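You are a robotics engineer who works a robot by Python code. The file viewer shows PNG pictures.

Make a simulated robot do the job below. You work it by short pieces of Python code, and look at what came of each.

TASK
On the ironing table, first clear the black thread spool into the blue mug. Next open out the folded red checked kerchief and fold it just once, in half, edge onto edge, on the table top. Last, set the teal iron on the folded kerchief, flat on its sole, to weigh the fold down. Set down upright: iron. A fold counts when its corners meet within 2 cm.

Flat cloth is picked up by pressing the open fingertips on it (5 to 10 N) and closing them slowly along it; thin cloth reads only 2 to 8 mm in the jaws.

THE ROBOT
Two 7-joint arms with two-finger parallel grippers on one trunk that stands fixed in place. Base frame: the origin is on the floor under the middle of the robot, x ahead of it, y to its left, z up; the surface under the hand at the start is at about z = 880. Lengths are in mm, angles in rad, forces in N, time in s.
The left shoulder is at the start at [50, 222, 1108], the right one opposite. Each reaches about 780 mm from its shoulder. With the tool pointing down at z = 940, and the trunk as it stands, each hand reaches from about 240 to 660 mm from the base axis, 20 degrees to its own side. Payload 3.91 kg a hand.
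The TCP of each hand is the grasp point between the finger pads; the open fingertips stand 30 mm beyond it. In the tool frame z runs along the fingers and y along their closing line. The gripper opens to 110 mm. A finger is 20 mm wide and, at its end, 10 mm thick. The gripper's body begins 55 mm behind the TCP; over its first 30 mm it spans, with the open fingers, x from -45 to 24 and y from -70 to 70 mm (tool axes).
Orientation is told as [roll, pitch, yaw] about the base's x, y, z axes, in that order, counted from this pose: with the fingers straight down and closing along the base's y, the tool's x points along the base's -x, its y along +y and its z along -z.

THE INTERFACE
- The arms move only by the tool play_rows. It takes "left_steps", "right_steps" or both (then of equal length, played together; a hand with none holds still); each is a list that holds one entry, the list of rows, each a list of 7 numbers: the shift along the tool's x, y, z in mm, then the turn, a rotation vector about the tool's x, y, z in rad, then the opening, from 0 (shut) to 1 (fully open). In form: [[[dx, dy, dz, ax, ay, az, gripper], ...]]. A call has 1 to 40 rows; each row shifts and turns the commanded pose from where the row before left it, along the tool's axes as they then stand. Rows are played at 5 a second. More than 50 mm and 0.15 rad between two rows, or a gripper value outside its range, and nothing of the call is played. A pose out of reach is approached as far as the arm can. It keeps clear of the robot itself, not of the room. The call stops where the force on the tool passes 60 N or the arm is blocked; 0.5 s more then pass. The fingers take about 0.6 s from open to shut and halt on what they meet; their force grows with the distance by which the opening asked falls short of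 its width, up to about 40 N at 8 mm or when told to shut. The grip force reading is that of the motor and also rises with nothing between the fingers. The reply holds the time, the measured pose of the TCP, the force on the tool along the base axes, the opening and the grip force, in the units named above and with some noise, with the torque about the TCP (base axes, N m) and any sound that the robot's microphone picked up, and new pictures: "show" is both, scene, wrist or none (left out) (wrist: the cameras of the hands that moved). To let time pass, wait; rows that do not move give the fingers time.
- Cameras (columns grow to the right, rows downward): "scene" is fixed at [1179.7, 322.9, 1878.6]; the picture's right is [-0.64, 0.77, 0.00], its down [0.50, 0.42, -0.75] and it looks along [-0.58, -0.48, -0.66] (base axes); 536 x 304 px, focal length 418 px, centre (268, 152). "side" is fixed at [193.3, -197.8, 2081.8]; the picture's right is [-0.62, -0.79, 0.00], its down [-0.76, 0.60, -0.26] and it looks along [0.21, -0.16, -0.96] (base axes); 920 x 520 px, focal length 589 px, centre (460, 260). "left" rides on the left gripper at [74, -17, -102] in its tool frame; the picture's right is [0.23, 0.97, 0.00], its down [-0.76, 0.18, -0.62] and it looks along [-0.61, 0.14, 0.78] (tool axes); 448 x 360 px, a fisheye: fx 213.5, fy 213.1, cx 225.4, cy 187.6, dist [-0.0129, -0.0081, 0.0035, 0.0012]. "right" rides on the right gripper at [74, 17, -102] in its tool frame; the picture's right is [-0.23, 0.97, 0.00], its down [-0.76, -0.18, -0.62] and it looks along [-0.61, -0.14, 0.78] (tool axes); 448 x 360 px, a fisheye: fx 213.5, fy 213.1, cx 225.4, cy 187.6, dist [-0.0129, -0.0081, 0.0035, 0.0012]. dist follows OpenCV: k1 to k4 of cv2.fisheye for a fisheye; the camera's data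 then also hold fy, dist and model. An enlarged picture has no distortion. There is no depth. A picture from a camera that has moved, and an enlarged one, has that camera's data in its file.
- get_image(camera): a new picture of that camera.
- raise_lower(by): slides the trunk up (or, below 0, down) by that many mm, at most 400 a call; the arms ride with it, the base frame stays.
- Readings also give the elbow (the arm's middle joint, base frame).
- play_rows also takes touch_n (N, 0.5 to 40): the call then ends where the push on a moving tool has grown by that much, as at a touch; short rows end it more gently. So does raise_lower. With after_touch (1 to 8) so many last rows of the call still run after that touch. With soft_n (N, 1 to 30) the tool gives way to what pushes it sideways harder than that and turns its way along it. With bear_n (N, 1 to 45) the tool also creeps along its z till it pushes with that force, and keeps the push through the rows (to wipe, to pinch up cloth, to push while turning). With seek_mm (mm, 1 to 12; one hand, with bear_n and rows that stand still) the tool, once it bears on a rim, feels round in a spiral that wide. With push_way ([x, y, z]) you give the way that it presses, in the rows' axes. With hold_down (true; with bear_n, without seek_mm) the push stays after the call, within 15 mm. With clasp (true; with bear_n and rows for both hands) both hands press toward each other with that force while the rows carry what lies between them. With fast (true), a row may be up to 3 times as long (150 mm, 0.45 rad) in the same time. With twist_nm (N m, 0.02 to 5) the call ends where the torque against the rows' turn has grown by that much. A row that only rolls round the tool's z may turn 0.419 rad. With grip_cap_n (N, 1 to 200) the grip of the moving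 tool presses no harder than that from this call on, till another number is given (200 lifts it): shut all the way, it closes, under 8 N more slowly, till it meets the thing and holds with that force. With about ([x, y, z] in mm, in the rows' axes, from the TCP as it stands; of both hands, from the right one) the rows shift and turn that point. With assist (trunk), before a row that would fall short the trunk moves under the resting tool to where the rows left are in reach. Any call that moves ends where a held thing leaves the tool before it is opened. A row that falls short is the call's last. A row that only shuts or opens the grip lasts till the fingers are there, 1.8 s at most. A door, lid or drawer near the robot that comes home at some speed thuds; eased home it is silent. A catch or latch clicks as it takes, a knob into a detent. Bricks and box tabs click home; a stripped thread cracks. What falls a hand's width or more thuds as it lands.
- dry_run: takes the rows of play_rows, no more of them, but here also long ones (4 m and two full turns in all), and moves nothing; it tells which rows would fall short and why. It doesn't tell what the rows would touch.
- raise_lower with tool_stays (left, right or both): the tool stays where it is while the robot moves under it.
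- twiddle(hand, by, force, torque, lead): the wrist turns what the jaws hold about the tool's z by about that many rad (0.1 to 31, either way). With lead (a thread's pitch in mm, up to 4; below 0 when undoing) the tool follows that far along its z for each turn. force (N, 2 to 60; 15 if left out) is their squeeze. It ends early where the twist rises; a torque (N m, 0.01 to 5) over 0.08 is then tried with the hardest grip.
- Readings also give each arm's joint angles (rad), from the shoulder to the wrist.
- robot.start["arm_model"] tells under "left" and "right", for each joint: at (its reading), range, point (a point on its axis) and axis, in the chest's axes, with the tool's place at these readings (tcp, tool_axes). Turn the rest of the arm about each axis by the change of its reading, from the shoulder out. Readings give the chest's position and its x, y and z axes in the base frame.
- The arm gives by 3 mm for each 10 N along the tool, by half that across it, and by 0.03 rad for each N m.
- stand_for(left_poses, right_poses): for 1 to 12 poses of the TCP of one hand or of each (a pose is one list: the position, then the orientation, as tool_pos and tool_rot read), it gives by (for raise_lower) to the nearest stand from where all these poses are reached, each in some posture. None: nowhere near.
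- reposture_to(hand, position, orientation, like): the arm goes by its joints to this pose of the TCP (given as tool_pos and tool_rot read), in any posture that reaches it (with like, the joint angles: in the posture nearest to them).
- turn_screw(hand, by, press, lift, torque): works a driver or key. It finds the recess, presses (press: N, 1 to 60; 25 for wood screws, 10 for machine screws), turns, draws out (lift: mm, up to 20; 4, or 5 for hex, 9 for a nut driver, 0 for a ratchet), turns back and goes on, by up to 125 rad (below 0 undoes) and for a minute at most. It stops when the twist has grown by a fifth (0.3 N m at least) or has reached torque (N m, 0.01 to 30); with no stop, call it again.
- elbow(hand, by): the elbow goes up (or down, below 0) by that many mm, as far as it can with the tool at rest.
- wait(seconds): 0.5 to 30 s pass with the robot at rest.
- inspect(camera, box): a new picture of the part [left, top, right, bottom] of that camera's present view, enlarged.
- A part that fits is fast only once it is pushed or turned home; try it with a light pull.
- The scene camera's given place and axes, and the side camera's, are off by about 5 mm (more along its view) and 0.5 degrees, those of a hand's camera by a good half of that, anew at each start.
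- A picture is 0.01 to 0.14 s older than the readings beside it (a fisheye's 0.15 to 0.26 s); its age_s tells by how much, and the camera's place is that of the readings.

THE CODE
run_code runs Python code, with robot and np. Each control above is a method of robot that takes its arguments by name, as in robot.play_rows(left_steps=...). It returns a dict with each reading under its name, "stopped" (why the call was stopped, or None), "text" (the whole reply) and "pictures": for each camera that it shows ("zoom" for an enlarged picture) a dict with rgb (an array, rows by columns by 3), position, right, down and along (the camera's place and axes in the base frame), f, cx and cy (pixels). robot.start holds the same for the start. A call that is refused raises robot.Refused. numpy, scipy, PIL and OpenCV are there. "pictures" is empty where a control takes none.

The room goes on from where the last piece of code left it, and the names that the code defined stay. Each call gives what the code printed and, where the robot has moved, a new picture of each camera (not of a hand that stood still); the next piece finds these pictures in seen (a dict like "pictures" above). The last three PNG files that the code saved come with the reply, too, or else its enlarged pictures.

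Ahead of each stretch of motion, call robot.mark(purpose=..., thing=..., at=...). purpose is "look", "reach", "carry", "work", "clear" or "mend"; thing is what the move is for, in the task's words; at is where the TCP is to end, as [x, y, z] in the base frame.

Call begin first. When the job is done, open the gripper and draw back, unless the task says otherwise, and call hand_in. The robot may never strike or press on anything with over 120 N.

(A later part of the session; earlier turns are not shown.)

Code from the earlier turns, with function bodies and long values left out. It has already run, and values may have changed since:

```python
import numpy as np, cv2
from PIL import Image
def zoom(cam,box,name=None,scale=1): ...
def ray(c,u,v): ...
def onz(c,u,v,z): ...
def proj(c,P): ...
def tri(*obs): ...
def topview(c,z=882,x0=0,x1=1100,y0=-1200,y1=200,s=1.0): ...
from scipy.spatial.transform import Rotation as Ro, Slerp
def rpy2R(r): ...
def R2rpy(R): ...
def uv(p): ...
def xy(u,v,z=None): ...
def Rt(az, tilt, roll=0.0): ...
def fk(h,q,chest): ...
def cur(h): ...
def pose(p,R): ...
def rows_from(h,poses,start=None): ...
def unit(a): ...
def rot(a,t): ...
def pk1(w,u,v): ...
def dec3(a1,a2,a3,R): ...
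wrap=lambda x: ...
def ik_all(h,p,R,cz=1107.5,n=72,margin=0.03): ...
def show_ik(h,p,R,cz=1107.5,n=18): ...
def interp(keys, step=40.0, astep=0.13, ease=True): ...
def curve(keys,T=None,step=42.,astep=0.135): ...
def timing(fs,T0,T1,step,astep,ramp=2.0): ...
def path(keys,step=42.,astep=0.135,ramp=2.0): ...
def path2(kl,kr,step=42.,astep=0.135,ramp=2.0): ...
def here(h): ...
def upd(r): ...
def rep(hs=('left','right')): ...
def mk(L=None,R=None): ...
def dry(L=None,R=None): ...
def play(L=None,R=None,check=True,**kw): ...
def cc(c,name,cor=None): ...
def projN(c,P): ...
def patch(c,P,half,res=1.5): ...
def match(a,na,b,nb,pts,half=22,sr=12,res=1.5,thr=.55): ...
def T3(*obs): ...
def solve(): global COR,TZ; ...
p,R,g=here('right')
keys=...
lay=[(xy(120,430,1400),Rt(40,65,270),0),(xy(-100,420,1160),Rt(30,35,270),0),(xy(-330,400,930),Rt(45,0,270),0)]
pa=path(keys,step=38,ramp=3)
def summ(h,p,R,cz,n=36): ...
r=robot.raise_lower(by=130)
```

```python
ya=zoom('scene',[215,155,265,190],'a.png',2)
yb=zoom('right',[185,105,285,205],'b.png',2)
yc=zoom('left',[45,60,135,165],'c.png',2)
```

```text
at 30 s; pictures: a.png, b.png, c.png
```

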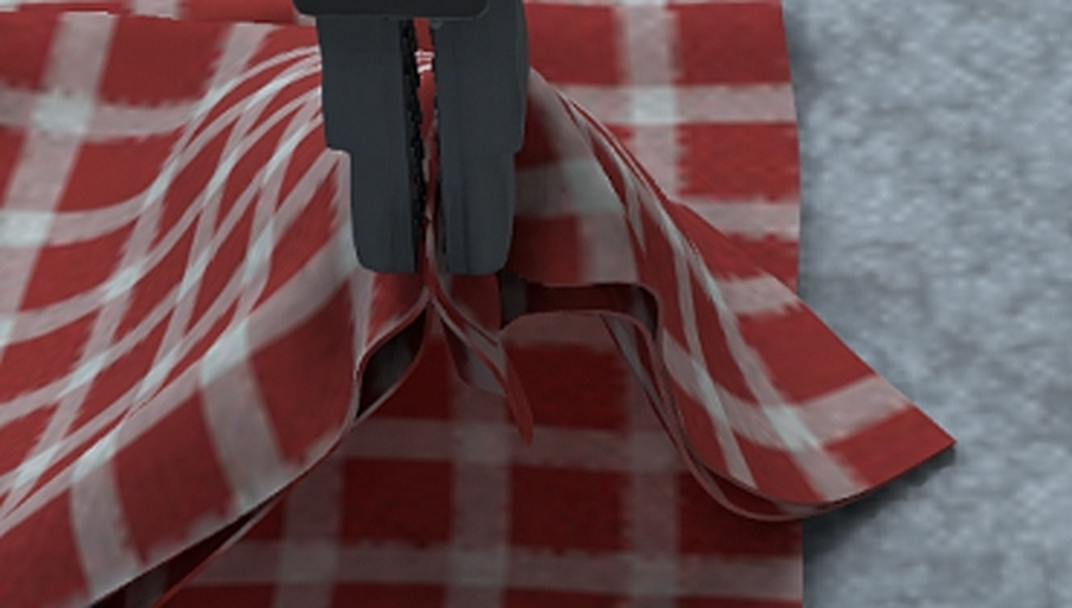

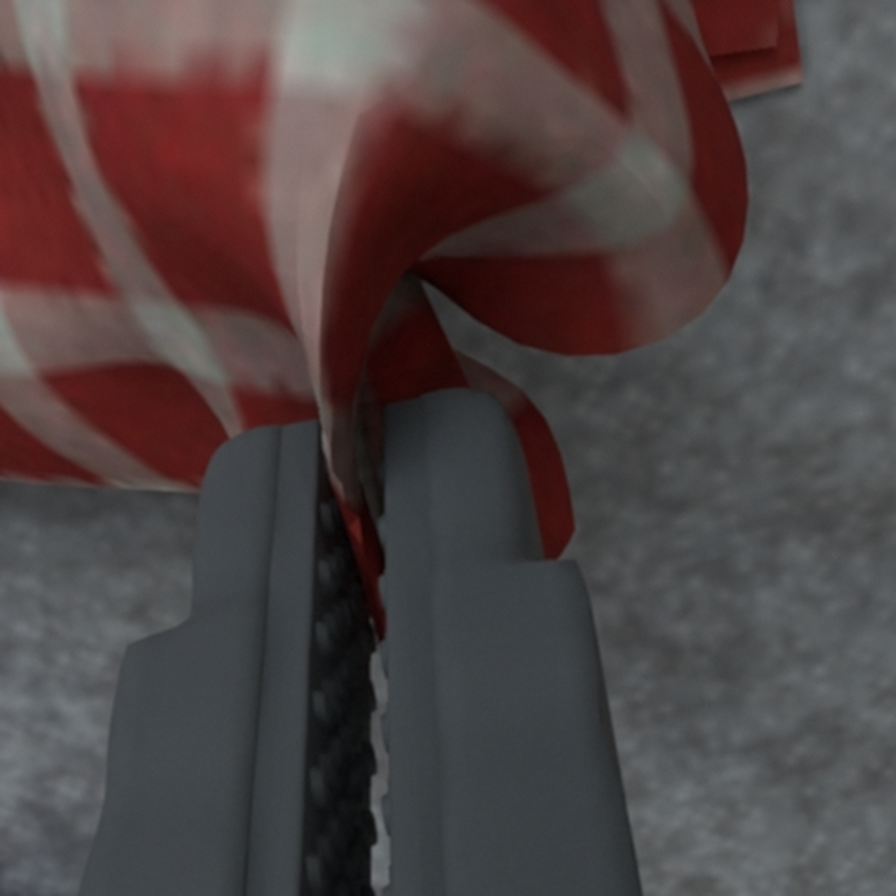

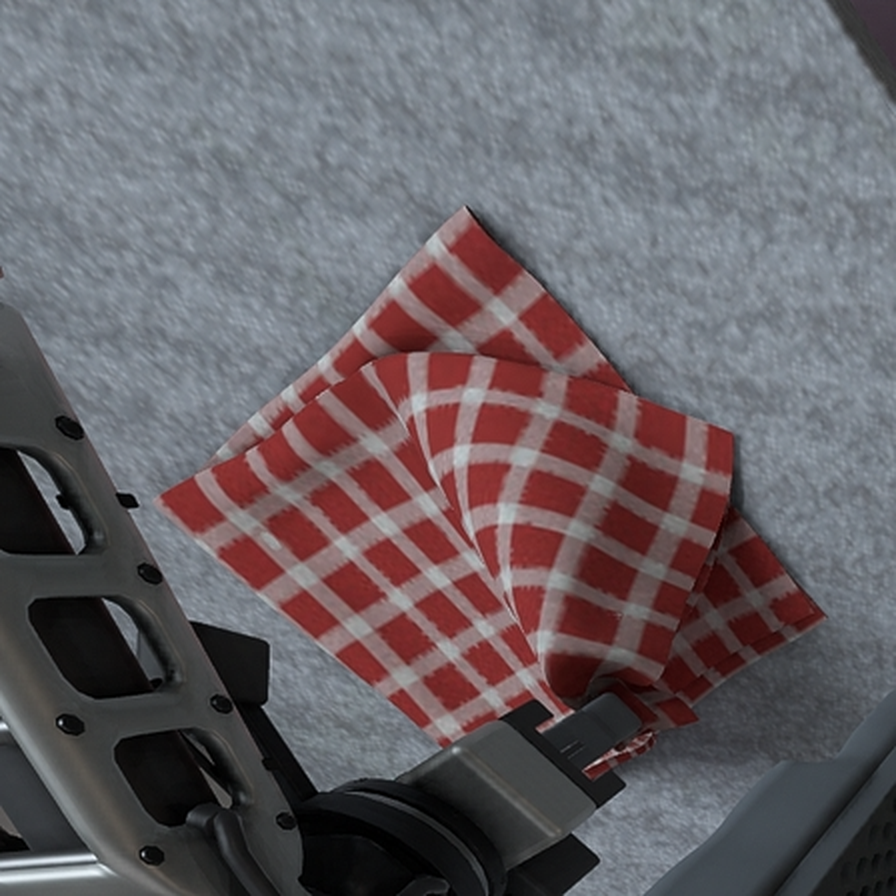

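```python
kr=[here('right'),(xy(150,625,1230),Rt(-35,32,270),0),(xy(200,570,1450),Rt(0,62,270),0),(xy(320,460,1585),Rt(40,80,270),0)]
kl=[here('left'),(xy(290,235,1300),Rt(-60,8,60),.8),(xy(380,225,1190),Rt(-30,18,130),.6),(xy(440,240,1090),Rt(-25,25,180),.4)]
print([np.degrees(np.arctan2(k[1][1,0],k[1][0,0])).round() for k in kl])
pl,pr=path2(kl,kr,step=38,ramp=3);print(len(pl),dry(pl,pr))
lay=[(xy(200,470,1430),Rt(45,65,270),0),(xy(0,530,1170),Rt(55,35,270),0),(xy(-200,580,930),Rt(63,0,270),0)]
print(dry(R=kr[1:]+lay))
```

```text
[np.float64(180.0), np.float64(60.0), np.float64(21.0), np.float64(-25.0)]
31 left hand would fall short: row 12, 13, 14, 15, 16, 17, 18, 19, 20, 21, 22, 23, 24, 25, 26, 27, 28, 29, 30 (row 12: joint 6, 7 at its end (1 is at the shoulder); short by 4.0 mm and 0.07 rad; another posture of the arm reaches the last pose; with assist the robot looks for a place from which the rows are in reach)
every row is in reach
at 30 s; pictures: scene, side
```

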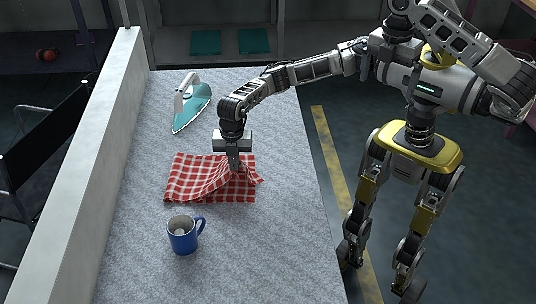

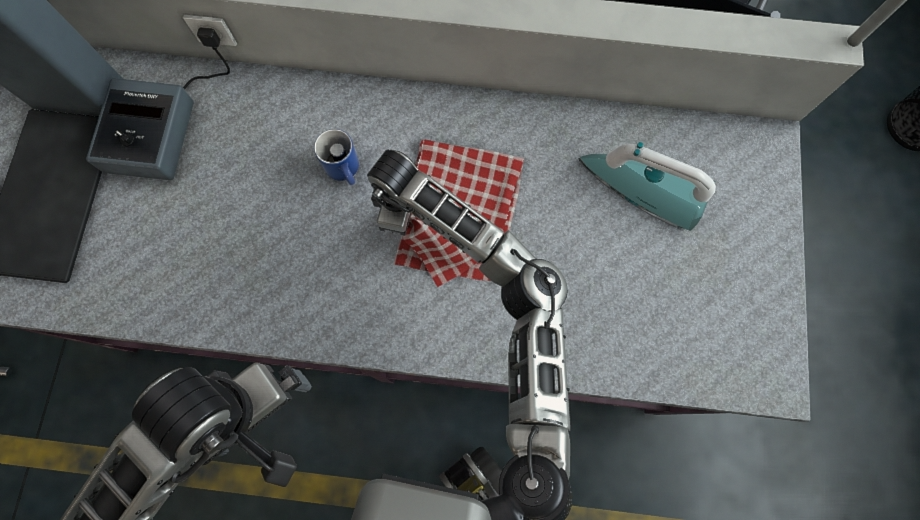

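```python
kl=[here('left'),(xy(290,235,1300),Rt(-60,8,262),.8),(xy(380,225,1190),Rt(-30,18,232),.6),(xy(440,240,1090),Rt(-25,25,180),.4)]
print([np.degrees(np.arctan2(k[1][1,0],k[1][0,0])).round() for k in kl])
pl,pr=path2(kl,kr,step=38,ramp=3);print(len(pl))
r=play(pl,pr)
```

```text
[np.float64(180.0), np.float64(-142.0), np.float64(-83.0), np.float64(-25.0)]
23
left pos [ 480.7  142.4 1091.6] uv [ 441.  239. 1092.] z-axis [ 0.38 -0.18 -0.91] F [0.2, 0.1, -0.2] w 44.5 gf 0.0 elbow [256.0, 407.2, 1352.6] q [2.122, 0.723, -2.164, 1.955, -1.574, 0.904, 0.775]
right pos [ 554.4  -98.1 1585.6] uv [ 323.  461. 1586.] z-axis [ 0.75  0.63 -0.18] F [-0.5, 0.2, -0.1] w 3.5 gf 40.0 elbow [308.0, -306.5, 1363.7] q [1.977, 0.321, -0.641, 1.054, -1.874, 1.285, 1.641]
t 34.9 chest [0.1, 0.5, 1236.4] stopped None
  > left joints allow a turn about the tool's z of: [3.665, -2.269]
  > right joints allow a turn about the tool's z of: [1.396, -4.538]
at 35 s; pictures: scene, right, left, side
```

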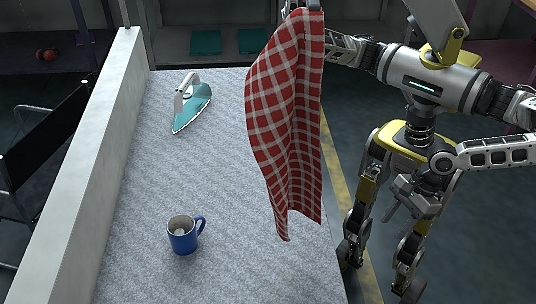

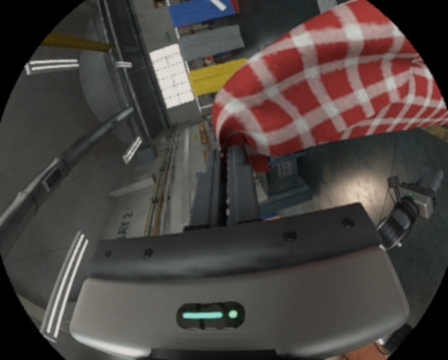

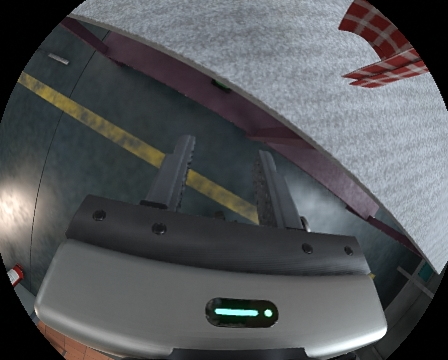

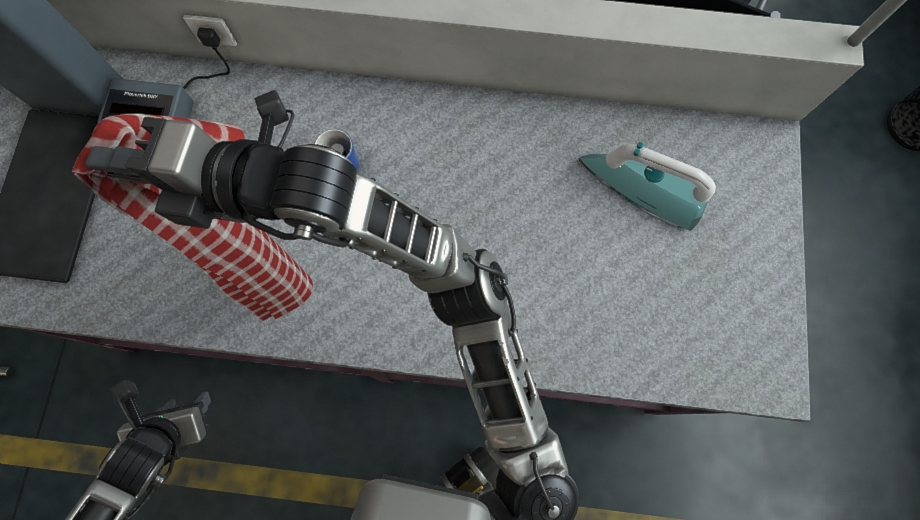

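```python
ya=zoom('scene',[235,160,355,250],'a.png',2)
yb=zoom('left',[325,0,440,105],'b.png',2)
yc=zoom('side',[220,250,340,330],'c.png',1)
```

```text
at 40 s; pictures: a.png, b.png, c.png
```

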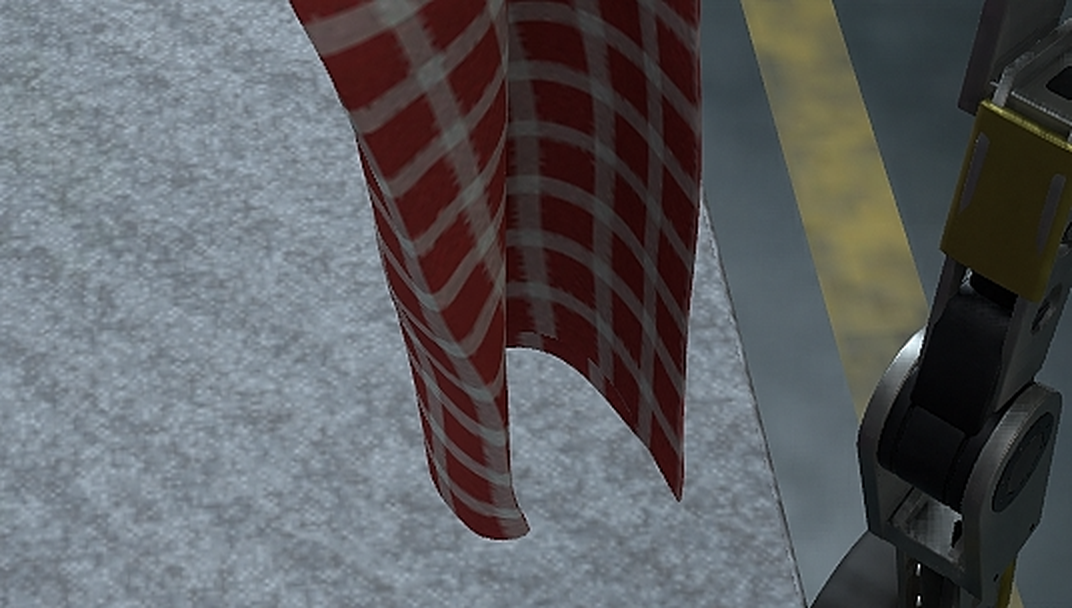

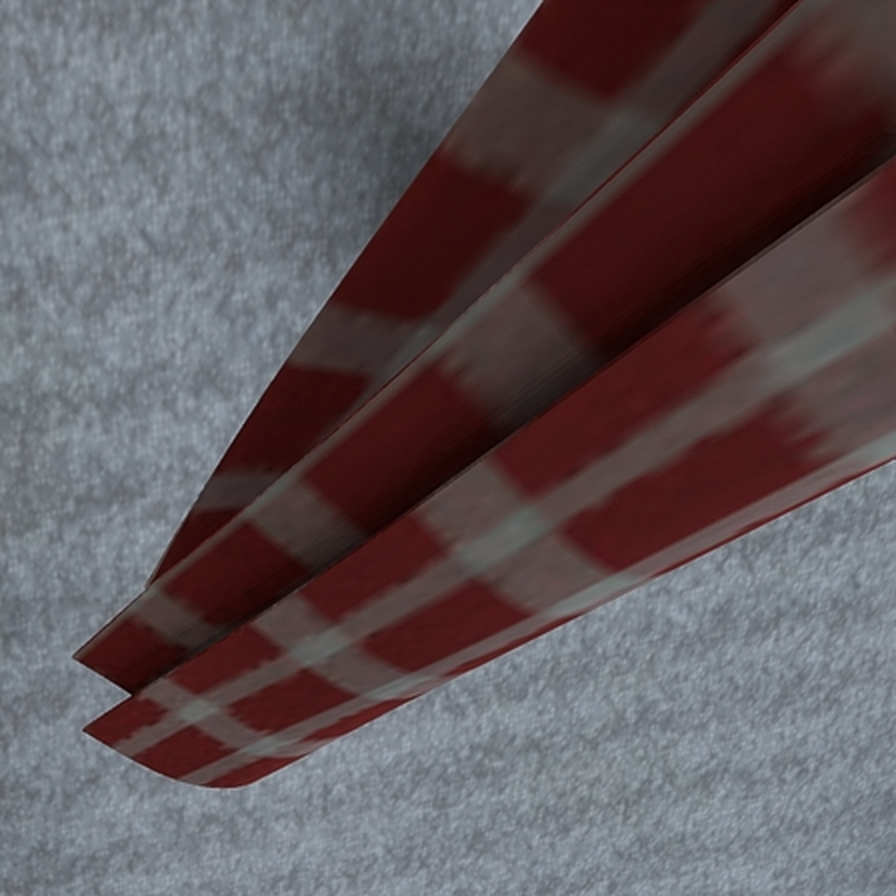

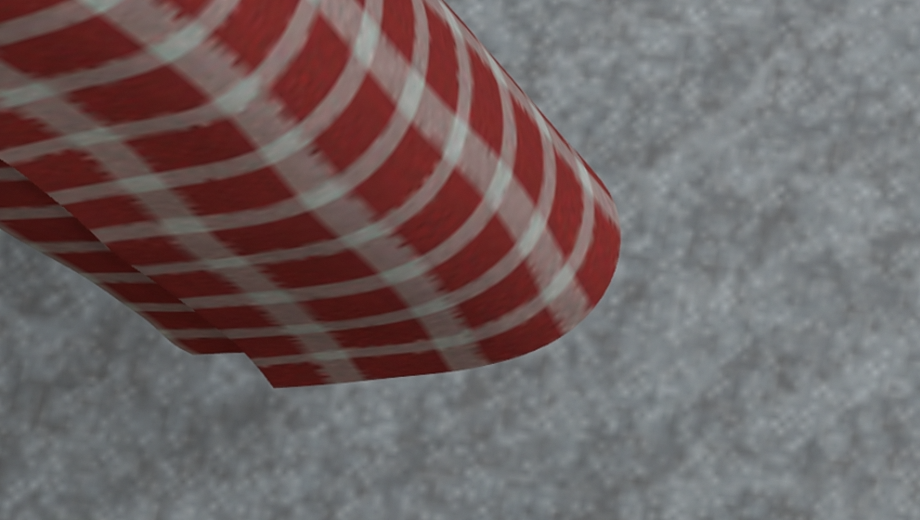

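```python
for n,o in dict(c4=[(yb,'left',74/2,657/2),(yc,'side',193,353)],c3=[(yb,'left',84/2,730/2),(yc,'side',274,387)],c4s=[(yb,'left',74/2,657/2),(ya,'scene',680/2,502/2)]).items():
    X,e=T3(*o);print(n,X,uv(X),e)
ims=[robot.get_image(camera='scene')['pictures']['scene'] for i in range(3)]
Image.fromarray(np.hstack([cv2.resize(i['rgb'][0:260,220:350],None,fx=2.5,fy=2.5,interpolation=cv2.INTER_CUBIC) for i in ims])).save('a.png')
yb=zoom('left',[300,0,448,130],'b.png',2)
```

```text
c4 [ 598.7   -8.2 1005. ] [ 417.55  429.14 1005.  ] [4.3, 4.3]
c3 [579.  -18.7 994.4] [396.19 422.64 994.4 ] [5.3, 5.3]
c4s [ 590.6   -8.5 1012.8] [ 411.61  423.63 1012.8 ] [5.9, 5.9]
at 41 s; pictures: a.png, b.png
```

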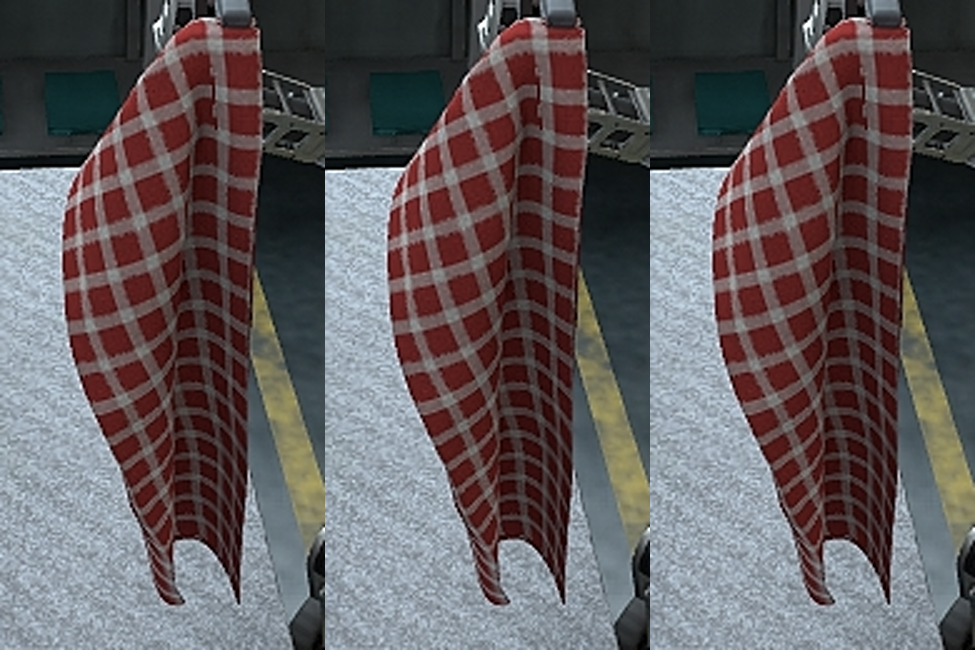

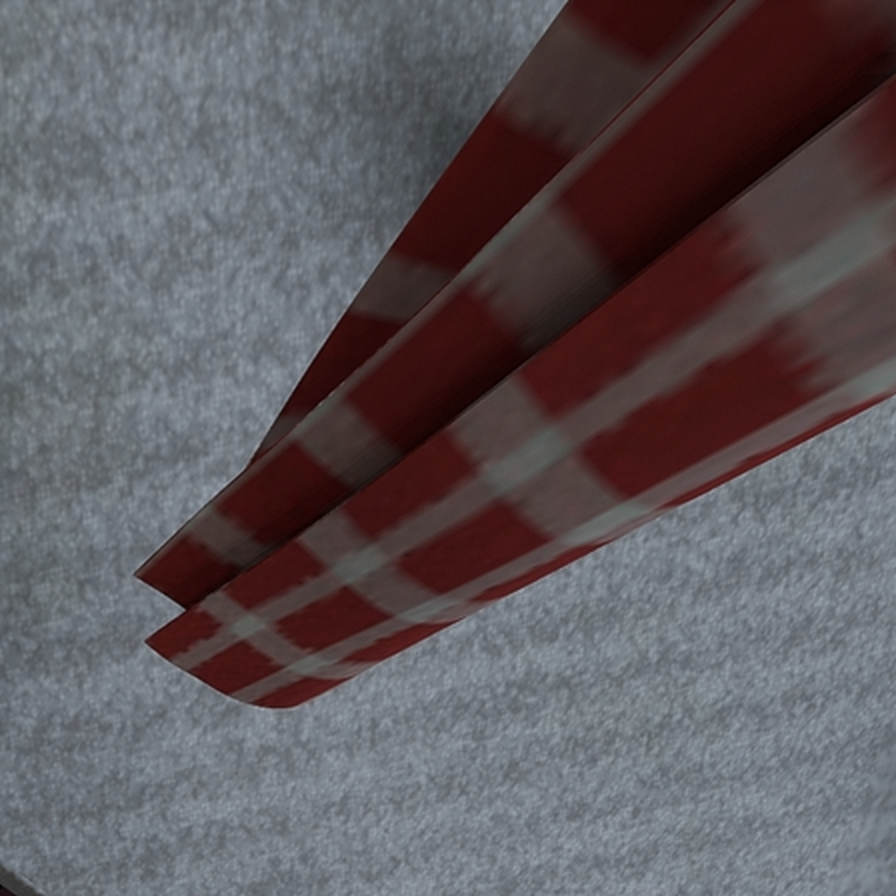

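```python
ya=zoom('scene',[270,185,340,245],'a.png',2)
yc=zoom('side',[215,255,325,330],'c.png',1)
yb=zoom('left',[325,30,405,110],'b.png',2)
```

```text
at 41 s; pictures: a.png, c.png, b.png
```

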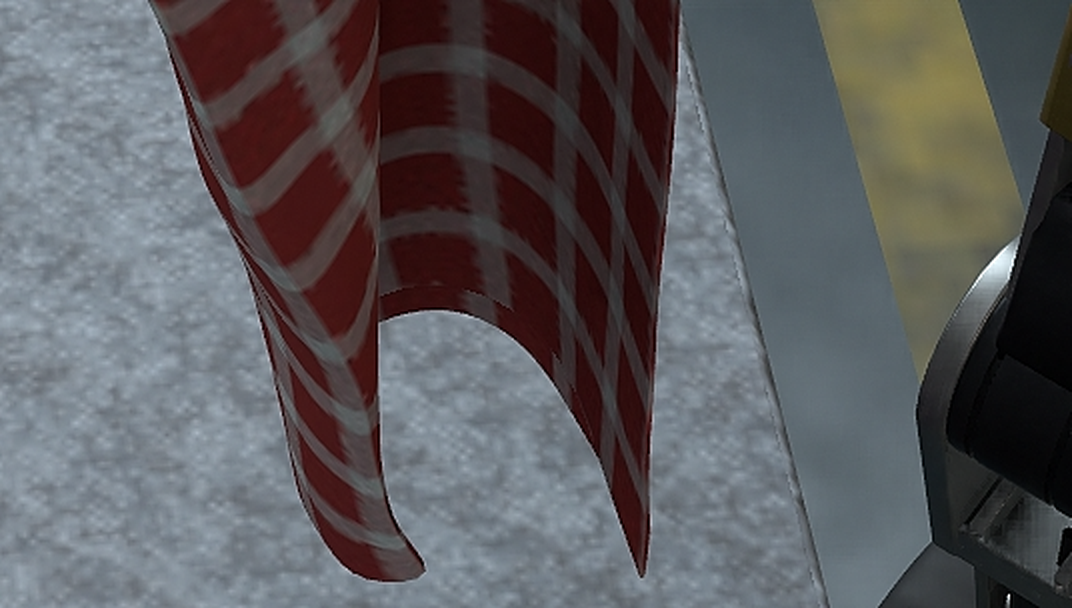

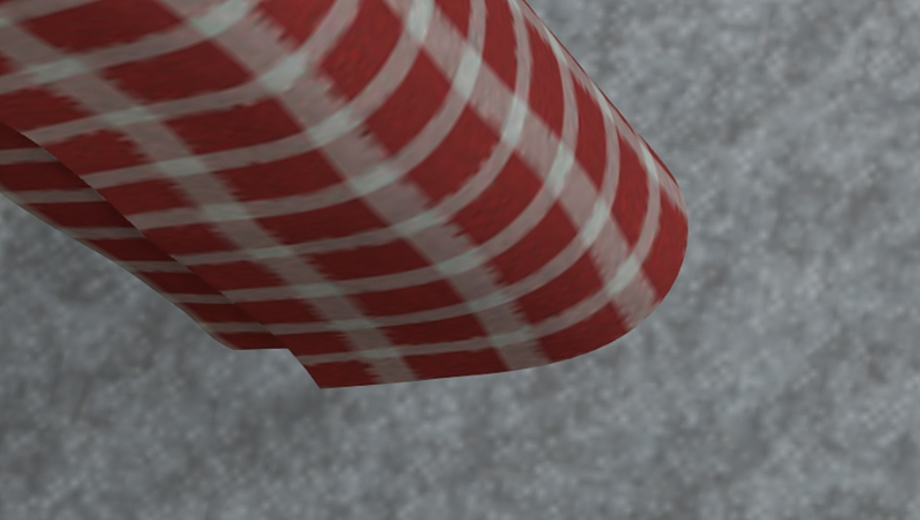

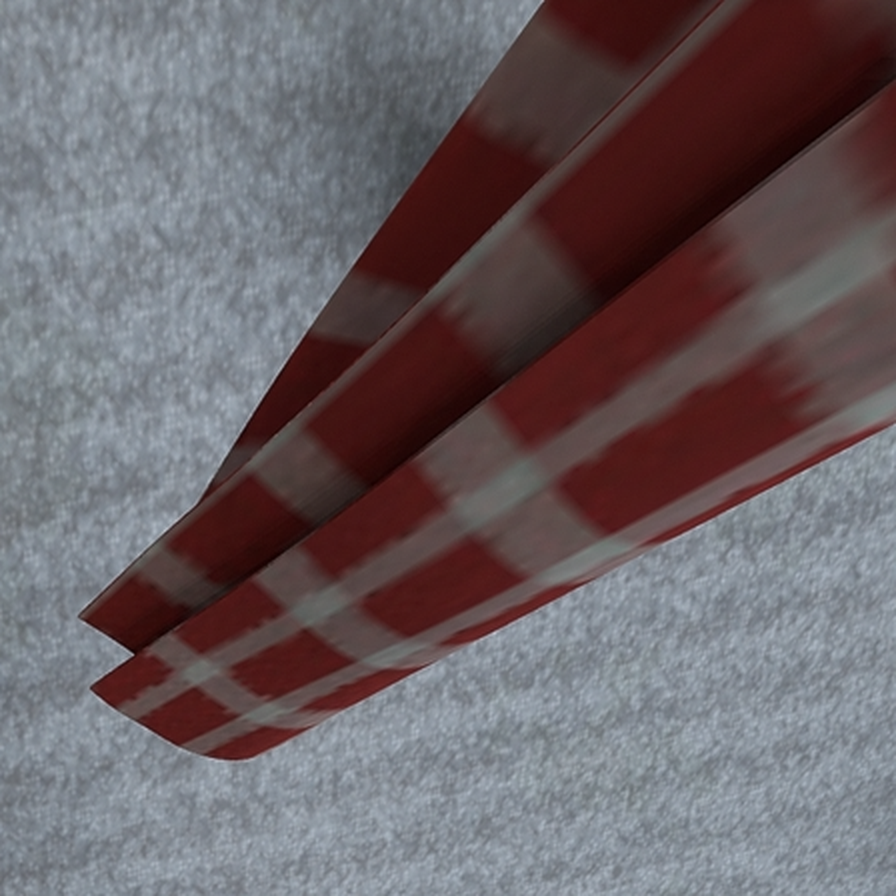

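```python
for n,o in dict(c4=[(yb,'left',79/2,616/2),(yc,'side',234,349),(ya,'scene',642/2,577/2)],c4b=[(yb,'left',79/2,616/2),(ya,'scene',642/2,577/2)],c3=[(yb,'left',91/2,688/2),(yc,'side',320,388)],
   c4e=[(yb,'left',500/2,247/2),(yc,'side',135,273)],c3e=[(yb,'left',470/2,408/2),(yc,'side',195,268)],
   c3b1=[(yb,'left',128/2,717/2),(yc,'side',397,382)],c3b2=[(yb,'left',195/2,752/2),(yc,'side',532,367)]).items():
    X,e=T3(*o);print(n,X,uv(X),e)
```

```text
c4 [ 603.4   -4.6 1005.4] [ 423.42  429.92 1005.4 ] [0.5, 0.2, 0.4]
c4b [ 603.5   -4.5 1005.6] [ 423.56  429.92 1005.6 ] [0.5, 0.5]
c3 [584.2 -15.  994.3] [402.49 423.7  994.3 ] [0.0, 0.0]
c4e [ 597.1  -13.5 1106. ] [ 412.67  431.76 1106.  ] [1.8, 1.8]
c3e [ 587.1  -25.2 1097.1] [ 397.32  432.96 1097.1 ] [3.6, 3.6]
c3b1 [572.7 -31.8 992. ] [382.47 427.45 992.  ] [0.8, 0.8]
c3b2 [554.6 -62.3 989.8] [348.11 436.21 989.8 ] [0.6, 0.6]
at 41 s; pictures: none, as the robot has not moved
```

```python
def Rz(a): return Ro.from_euler('z',a,degrees=True).as_matrix()
pR,RR,g=here('right');tipR=pR+28*RR[:,2]
c4=np.array([603.4,-4.6,1005.4]);phi=20
c4n=xy(265,412,1005.4);RR2=Rz(phi)@RR;tip2=c4n-Rz(phi)@(c4-tipR);pR2=tip2-28*RR2[:,2]
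RL=Rt(-101,80,180);pL2=c4n+[0,0,10]-95*RL[:,2]
pL,RL0,gl=here('left')
def smooth(k0,k1,n):
    t=np.arange(1,n+1)/n;s=t-np.sin(2*np.pi*t)/(2*np.pi);s=.5*s+.5*(3*t**2-2*t**3)
    rv=Ro.from_matrix(k0[1].T@k1[1]).as_rotvec()
    return [(k0[0]+(k1[0]-k0[0])*x,k0[1]@Ro.from_rotvec(rv*x).as_matrix(),k0[2]+(k1[2]-k0[2])*x) for x in s]
pl=path([(pL,RL0,gl),(pL2,RL,.22)],ramp=2);n=len(pl);print(n)
pr=smooth((pR,RR,0),(pR2,RR2,0),n)
print(uv(pR2),uv(pL2))
robot.mark(purpose='reach',thing='red checked kerchief, hanging corner',at=[float(x) for x in c4n+[0,0,10]-15*RL[:,2]])
r=play(pl,pr)
```

```text
14
[ 181.08  476.03 1585.6 ] [ 342.56  359.68 1031.9 ]
left pos [ 496.6  -12.1 1033.6] uv [ 343.  360. 1034.] z-axis [-0.19 -0.97 -0.17] F [0.0, 0.3, -0.7] w 24.6 gf 0.0 elbow [294.3, 330.3, 1104.5] q [1.054, 0.436, -1.236, 1.141, -0.6, 1.101, -1.606]
right pos [ 464.4 -206.8 1586.2] uv [ 182.  475. 1586.] z-axis [ 0.49  0.85 -0.18] F [-0.4, 0.7, 0.4] w 3.5 gf 40.1 elbow [284.9, -371.8, 1342.5] q [1.936, 0.548, -0.394, 1.084, -1.454, 1.581, 1.379]
t 44.6 chest [-0.5, -0.1, 1234.4] stopped None
  > left joints allow a turn about the tool's z of: [1.571, -5.236]
  > right joints allow a turn about the tool's z of: [1.571, -4.363]
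at 45 s; pictures: scene, right, left, side
```

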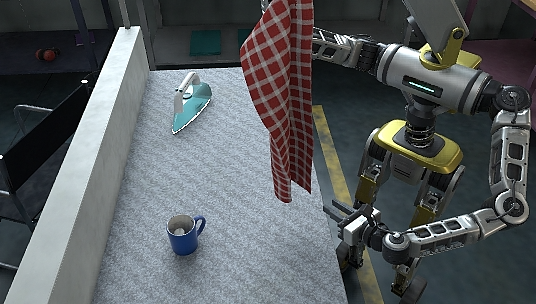

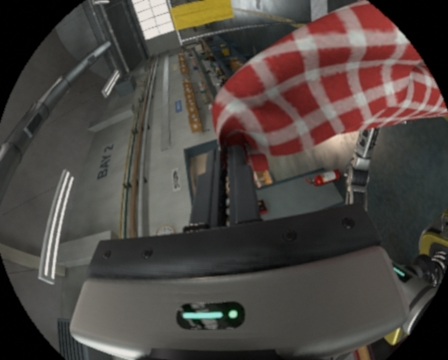

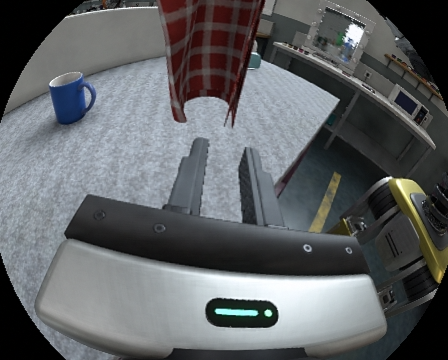

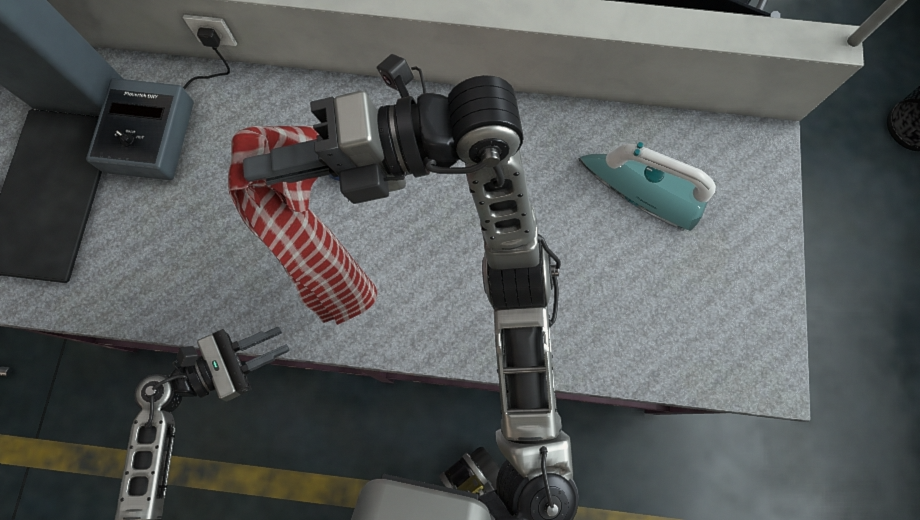

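```python
for i in range(4):
    z=robot.get_image(camera='side')
ya=zoom('scene',[270,160,350,220],'a.png',2)
yc=zoom('side',[260,280,380,370],'c.png',1)
yb=zoom('left',[185,60,285,170],'b.png',2)
```

```text
at 46 s; pictures: a.png, c.png, b.png
```

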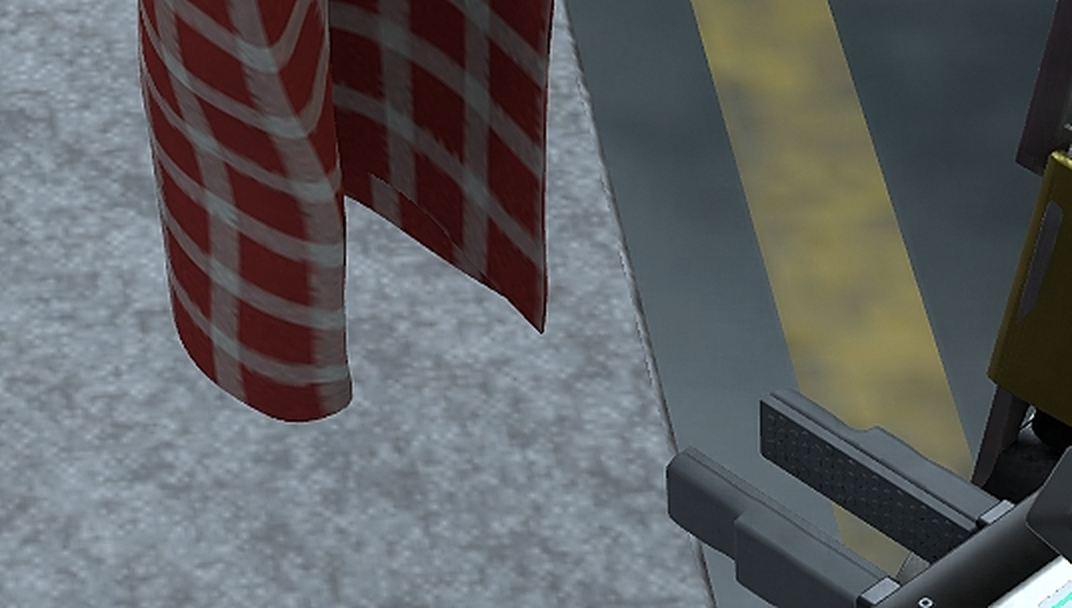

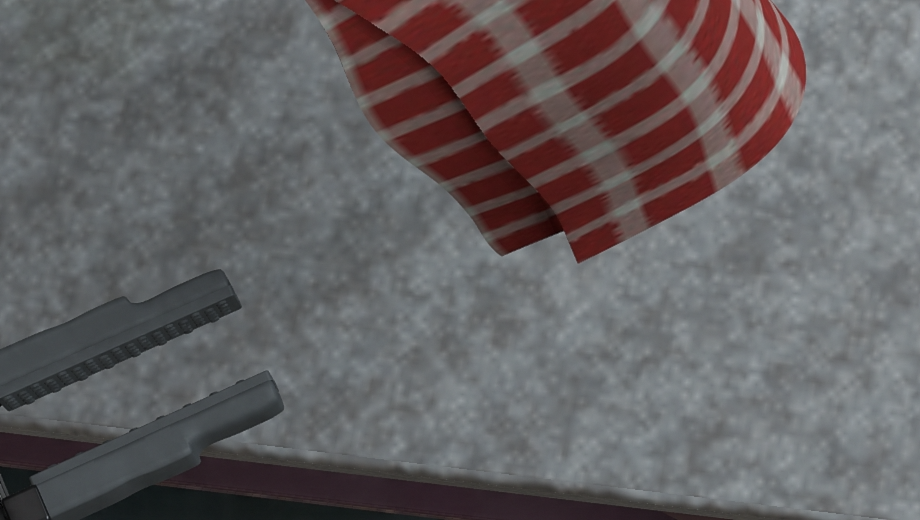

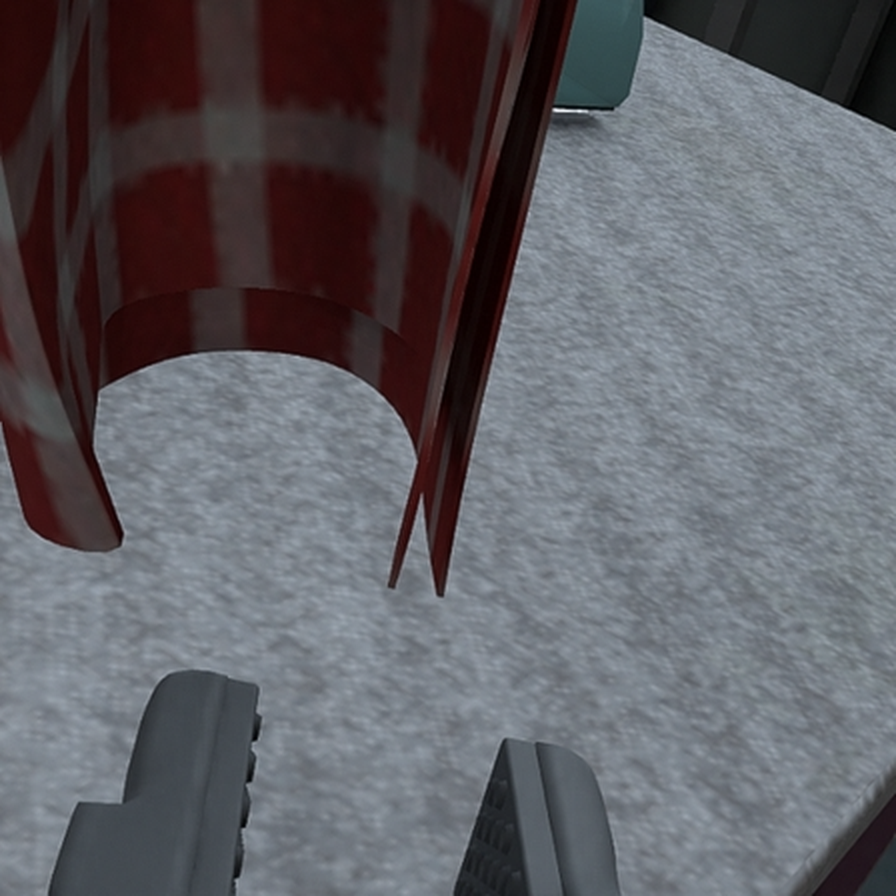

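```python
pL,RL,gl=here('left')
for n,o in dict(c4=[(yb,'left',391/2,589/2),(yc,'side',501,255),(ya,'scene',542/2,333/2)],c3=[(yb,'left',442/2,597/2),(yc,'side',578,263)],
  tipA=[(yb,'left',259/2,684/2),(yc,'side',232,290)],tipB=[(yb,'left',505/2,739/2),(yc,'side',268,371),(ya,'scene',761/2,402/2)]).items():
    X,e=T3(*o);print(n,X,uv(X),e,'tool',RL.T@(X-pL))
c=cc(yc,'side')
for n,(u,v,z) in dict(c4b=(565,231,1004),c3b=(635,236,993),c3b2=(725,183,991)).items(): print(n,RL.T@(onz(c,u,v,z)-pL))
```

```text
c4 [ 472.9 -114.7 1005.2] [ 253.29  415.5  1005.2 ] [1.6, 1.0, 0.8] tool [ -9.98   3.66 108.54]
c3 [ 458.6 -132.   993.4] [230.94 417.62 993.4 ] [1.1, 1.1] tool [-18.21  14.41 129.99]
tipA [ 507.1  -46.  1035.1] [ 326.05  391.1  1035.1 ] [0.7, 0.7] tool [  6.77 -16.81  30.55]
tipB [ 479.8  -40.6 1035. ] [ 310.56  367.98 1035.  ] [1.8, 0.9, 1.1] tool [ 6.74 11.02 30.49]
c4b [ -7.55   6.67 129.57]
c3b [-15.25  15.83 149.35]
c3b2 [-11.61  12.95 182.08]
at 46 s; pictures: none, as the robot has not moved
```

```python
pg=pL+RL@[1,5,94.5]
pl=path([(pL,RL,gl),(pg,RL,gl)],step=28)+[(pg,RL,.12),(pg,RL,0)]
r=play(L=pl)
ya=zoom('scene',[270,160,350,220],'a.png',2)
yc=zoom('side',[270,270,390,360],'c.png',1)
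yb=zoom('left',[175,90,275,190],'b.png',2)
```

```text
left pos [ 472.3 -103.4 1017. ] uv [ 261.  407. 1017.] z-axis [-0.19 -0.97 -0.17] F [0.3, 0.1, 0.1] w 1.9 gf 40.6 elbow [306.4, 280.4, 1092.5] q [1.045, 0.264, -1.312, 1.141, -0.632, 0.913, -1.588]
t 48.0 chest [-0.3, -0.2, 1233.9] stopped None
  > left joints allow a turn about the tool's z of: [1.571, -5.411]
at 49 s; pictures: scene, left, side, a.png, c.png, b.png
```

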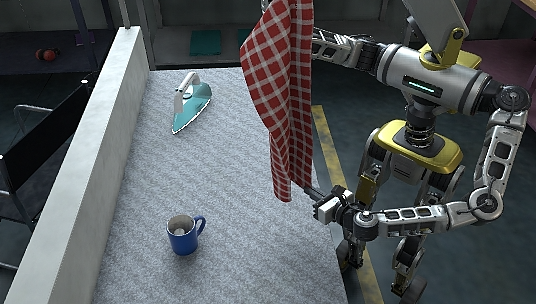

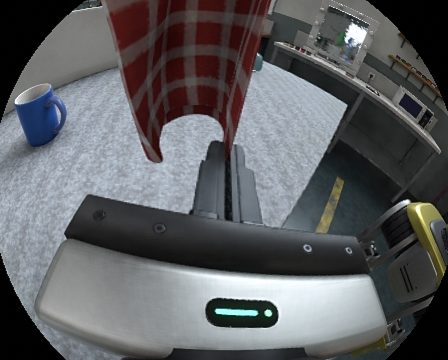

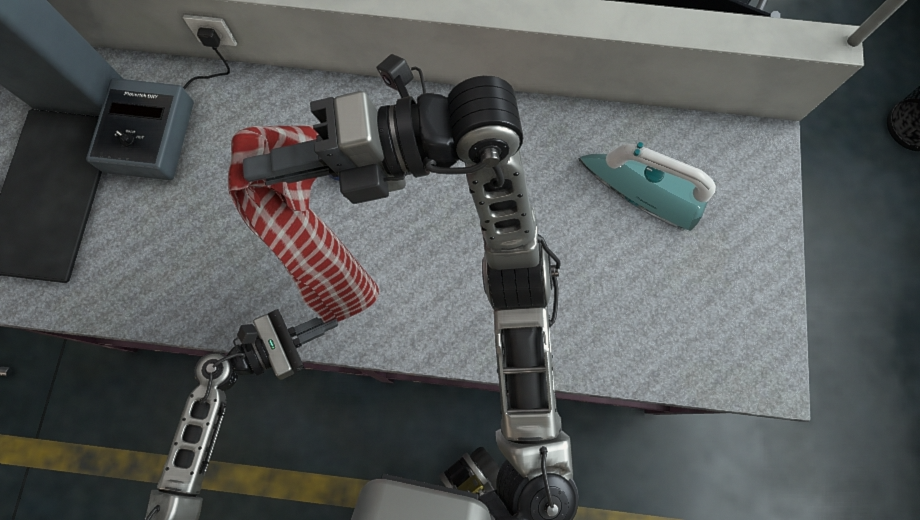

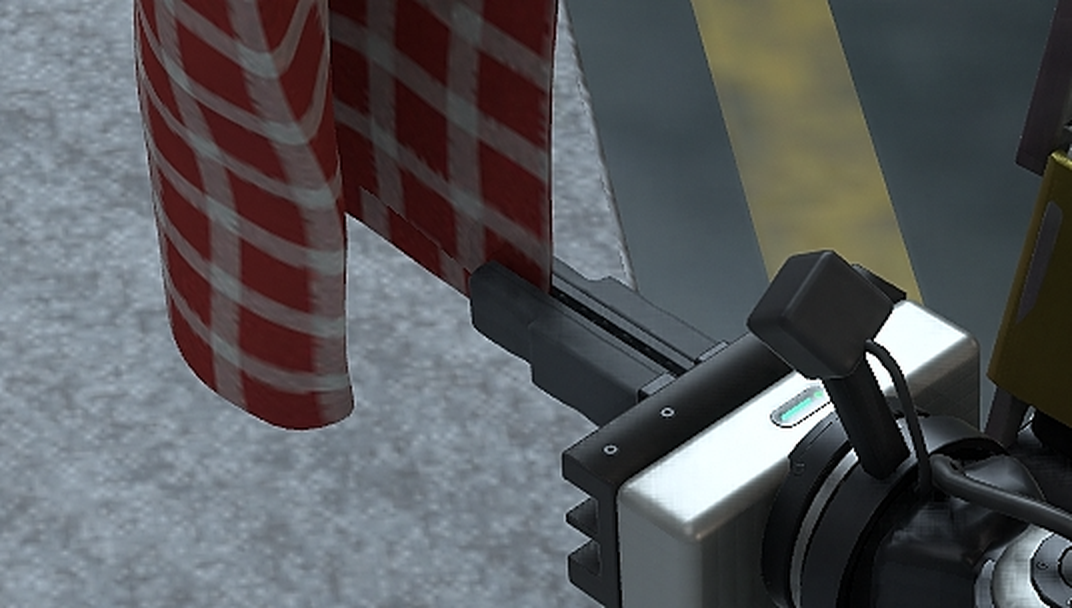

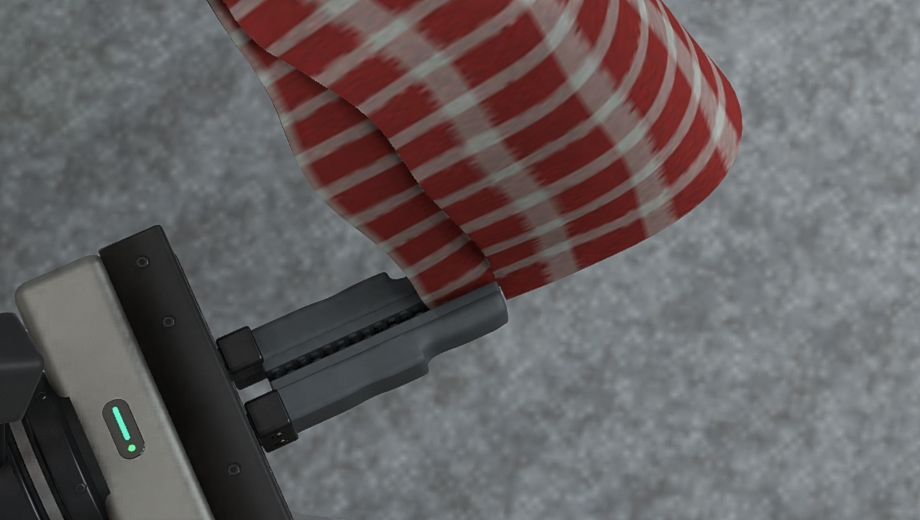

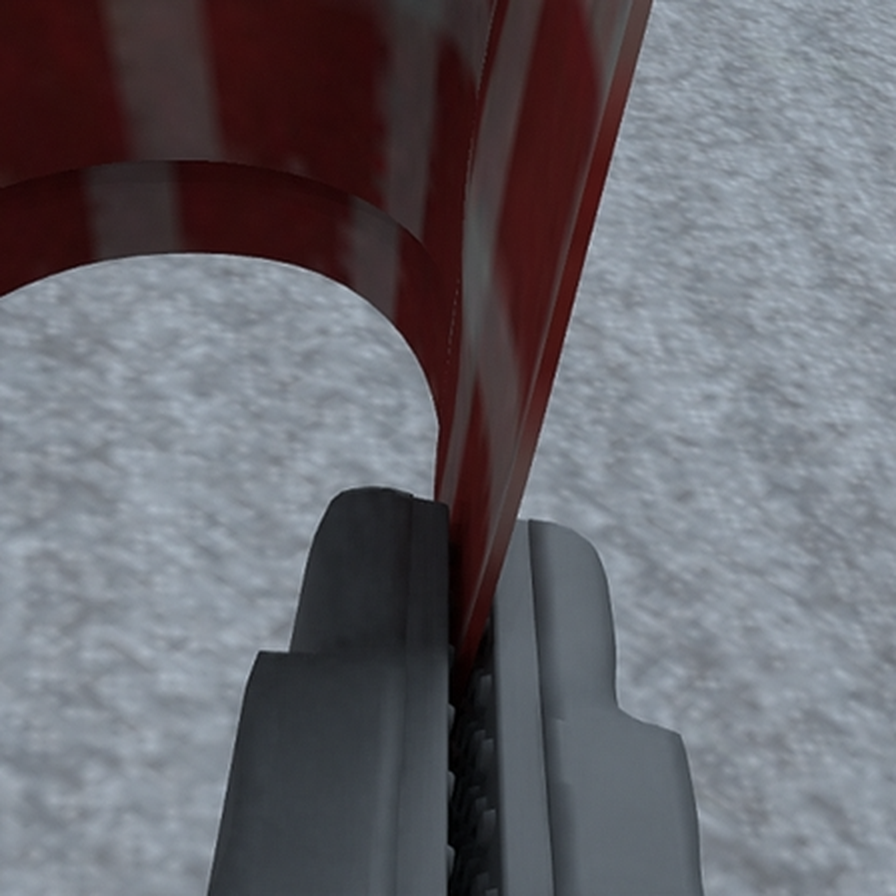

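```python
def tip(h,d=27): p,R=cur(h);return p+d*R[:,2]
def K(u,v,z,R,g=0,d=27): return (xy(u,v,z)-d*R[:,2],R,g)
def Ksph(c,u,v,z,r,R):
    q=np.array([u,v,z])-np.array(c);q=np.array(c)+q*r/np.linalg.norm(q);return K(*q,R)
print(uv(tip('left')),uv(tip('right')),np.linalg.norm(tip('left')-tip('right')))
Lc=[(265,422,1008),(285,423,985),(298,422,950),(302,420,930)]
kl=[here('left'),K(*Lc[0],Rt(-80,70,205)),K(*Lc[1],Rt(-52,55,243)),K(*Lc[2],Rt(-33,47,265)),K(*Lc[3],Rt(-27,45,270))]
kr=[here('right'),Ksph(Lc[0],50,600,1460,558,Rt(55,58,270)),Ksph(Lc[1],-110,720,1190,556,Rt(55,25,270)),Ksph(Lc[2],-190,660,990,556,Rt(63,5,270)),Ksph(Lc[3],-225,585,891,556,Rt(63,0,270))]
pl,pr=path2(kl,kr,step=40,ramp=3);print(len(pl))
gd=lambda pl,pr:np.array([np.linalg.norm(a[0]+27*a[1][:,2]-b[0]-27*b[1][:,2]) for a,b in zip(pl,pr)]).round()
print(gd(pl,pr));print(uv(pr[-1][0]));print(dry(pl,pr))
```

```text
[ 238.84  422.01 1012.36] [ 207.93  467.77 1581.42] 571.7395198572164
26
[571. 568. 565. 563. 561. 560. 558. 557. 557. 557. 559. 561. 563. 563. 561. 554. 547. 544. 544. 547. 552. 558. 558. 557. 556. 556.]
[-227.28  585.71  917.83]
right hand would fall short: row 9, 10, 11 (row 9: joint 3, 6 at its end (1 is at the shoulder); short by 10.0 mm and 0.017 rad; another posture of the arm reaches the last pose; with assist the robot looks for a place from which the rows are in reach)
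at 49 s; pictures: scene, side
```

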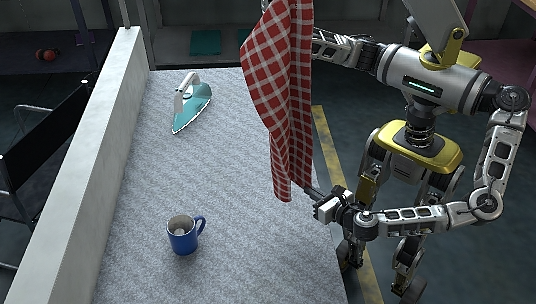

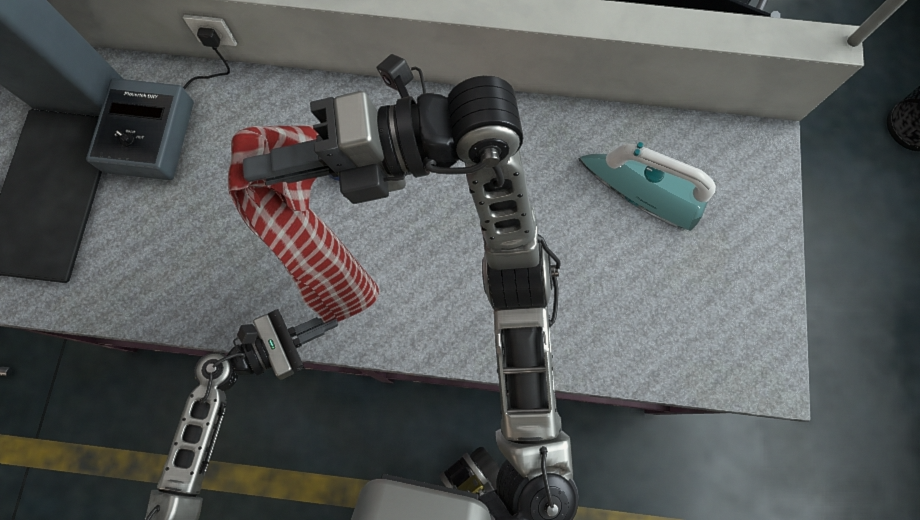

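```python
kr=[here('right'),Ksph(Lc[0],50,590,1460,558,Rt(35,62,258)),Ksph(Lc[1],-110,710,1190,556,Rt(20,30,235)),Ksph(Lc[2],-190,660,990,556,Rt(40,7,247)),Ksph(Lc[3],-225,585,891,556,Rt(63,0,270))]
pl,pr=path2(kl,kr,step=40,ramp=3);print(len(pl));print(gd(pl,pr))
robot.mark(purpose='work',thing='red checked kerchief: lay the doubled end down',at=[float(x) for x in pr[-1][0]])
r=play(pl,pr)
```

```text
26
[570. 568. 565. 562. 560. 559. 558. 556. 556. 556. 557. 559. 561. 562. 560. 554. 548. 545. 545. 548. 553. 558. 558. 557. 556. 556.]
left pos [494.4 -73.5 949.1] uv [298. 402. 949.] z-axis [ 0.63 -0.32 -0.71] F [0.0, -0.5, -0.7] w 2.0 gf 39.9 elbow [324.9, 147.6, 1319.6] q [1.918, -0.218, -2.539, 1.634, 0.579, -0.585, -2.461]
right pos [ 252.6 -577.   920.6] uv [-229.  587.  921.] z-axis [ 0.01 -0.01 -1.  ] F [0.6, -1.1, 5.2] w 3.4 gf 40.0 elbow [14.7, -516.7, 1262.8] q [0.946, 1.791, -1.522, 1.656, -1.482, 0.993, 0.319]
t 54.5 chest [-1.7, 0.7, 1236.7] stopped None
  > left joints allow a turn about the tool's z of: [0.524, -5.934]
  > right joints allow a turn about the tool's z of: [2.618, -3.316]
at 55 s; pictures: scene, right, left, side
```

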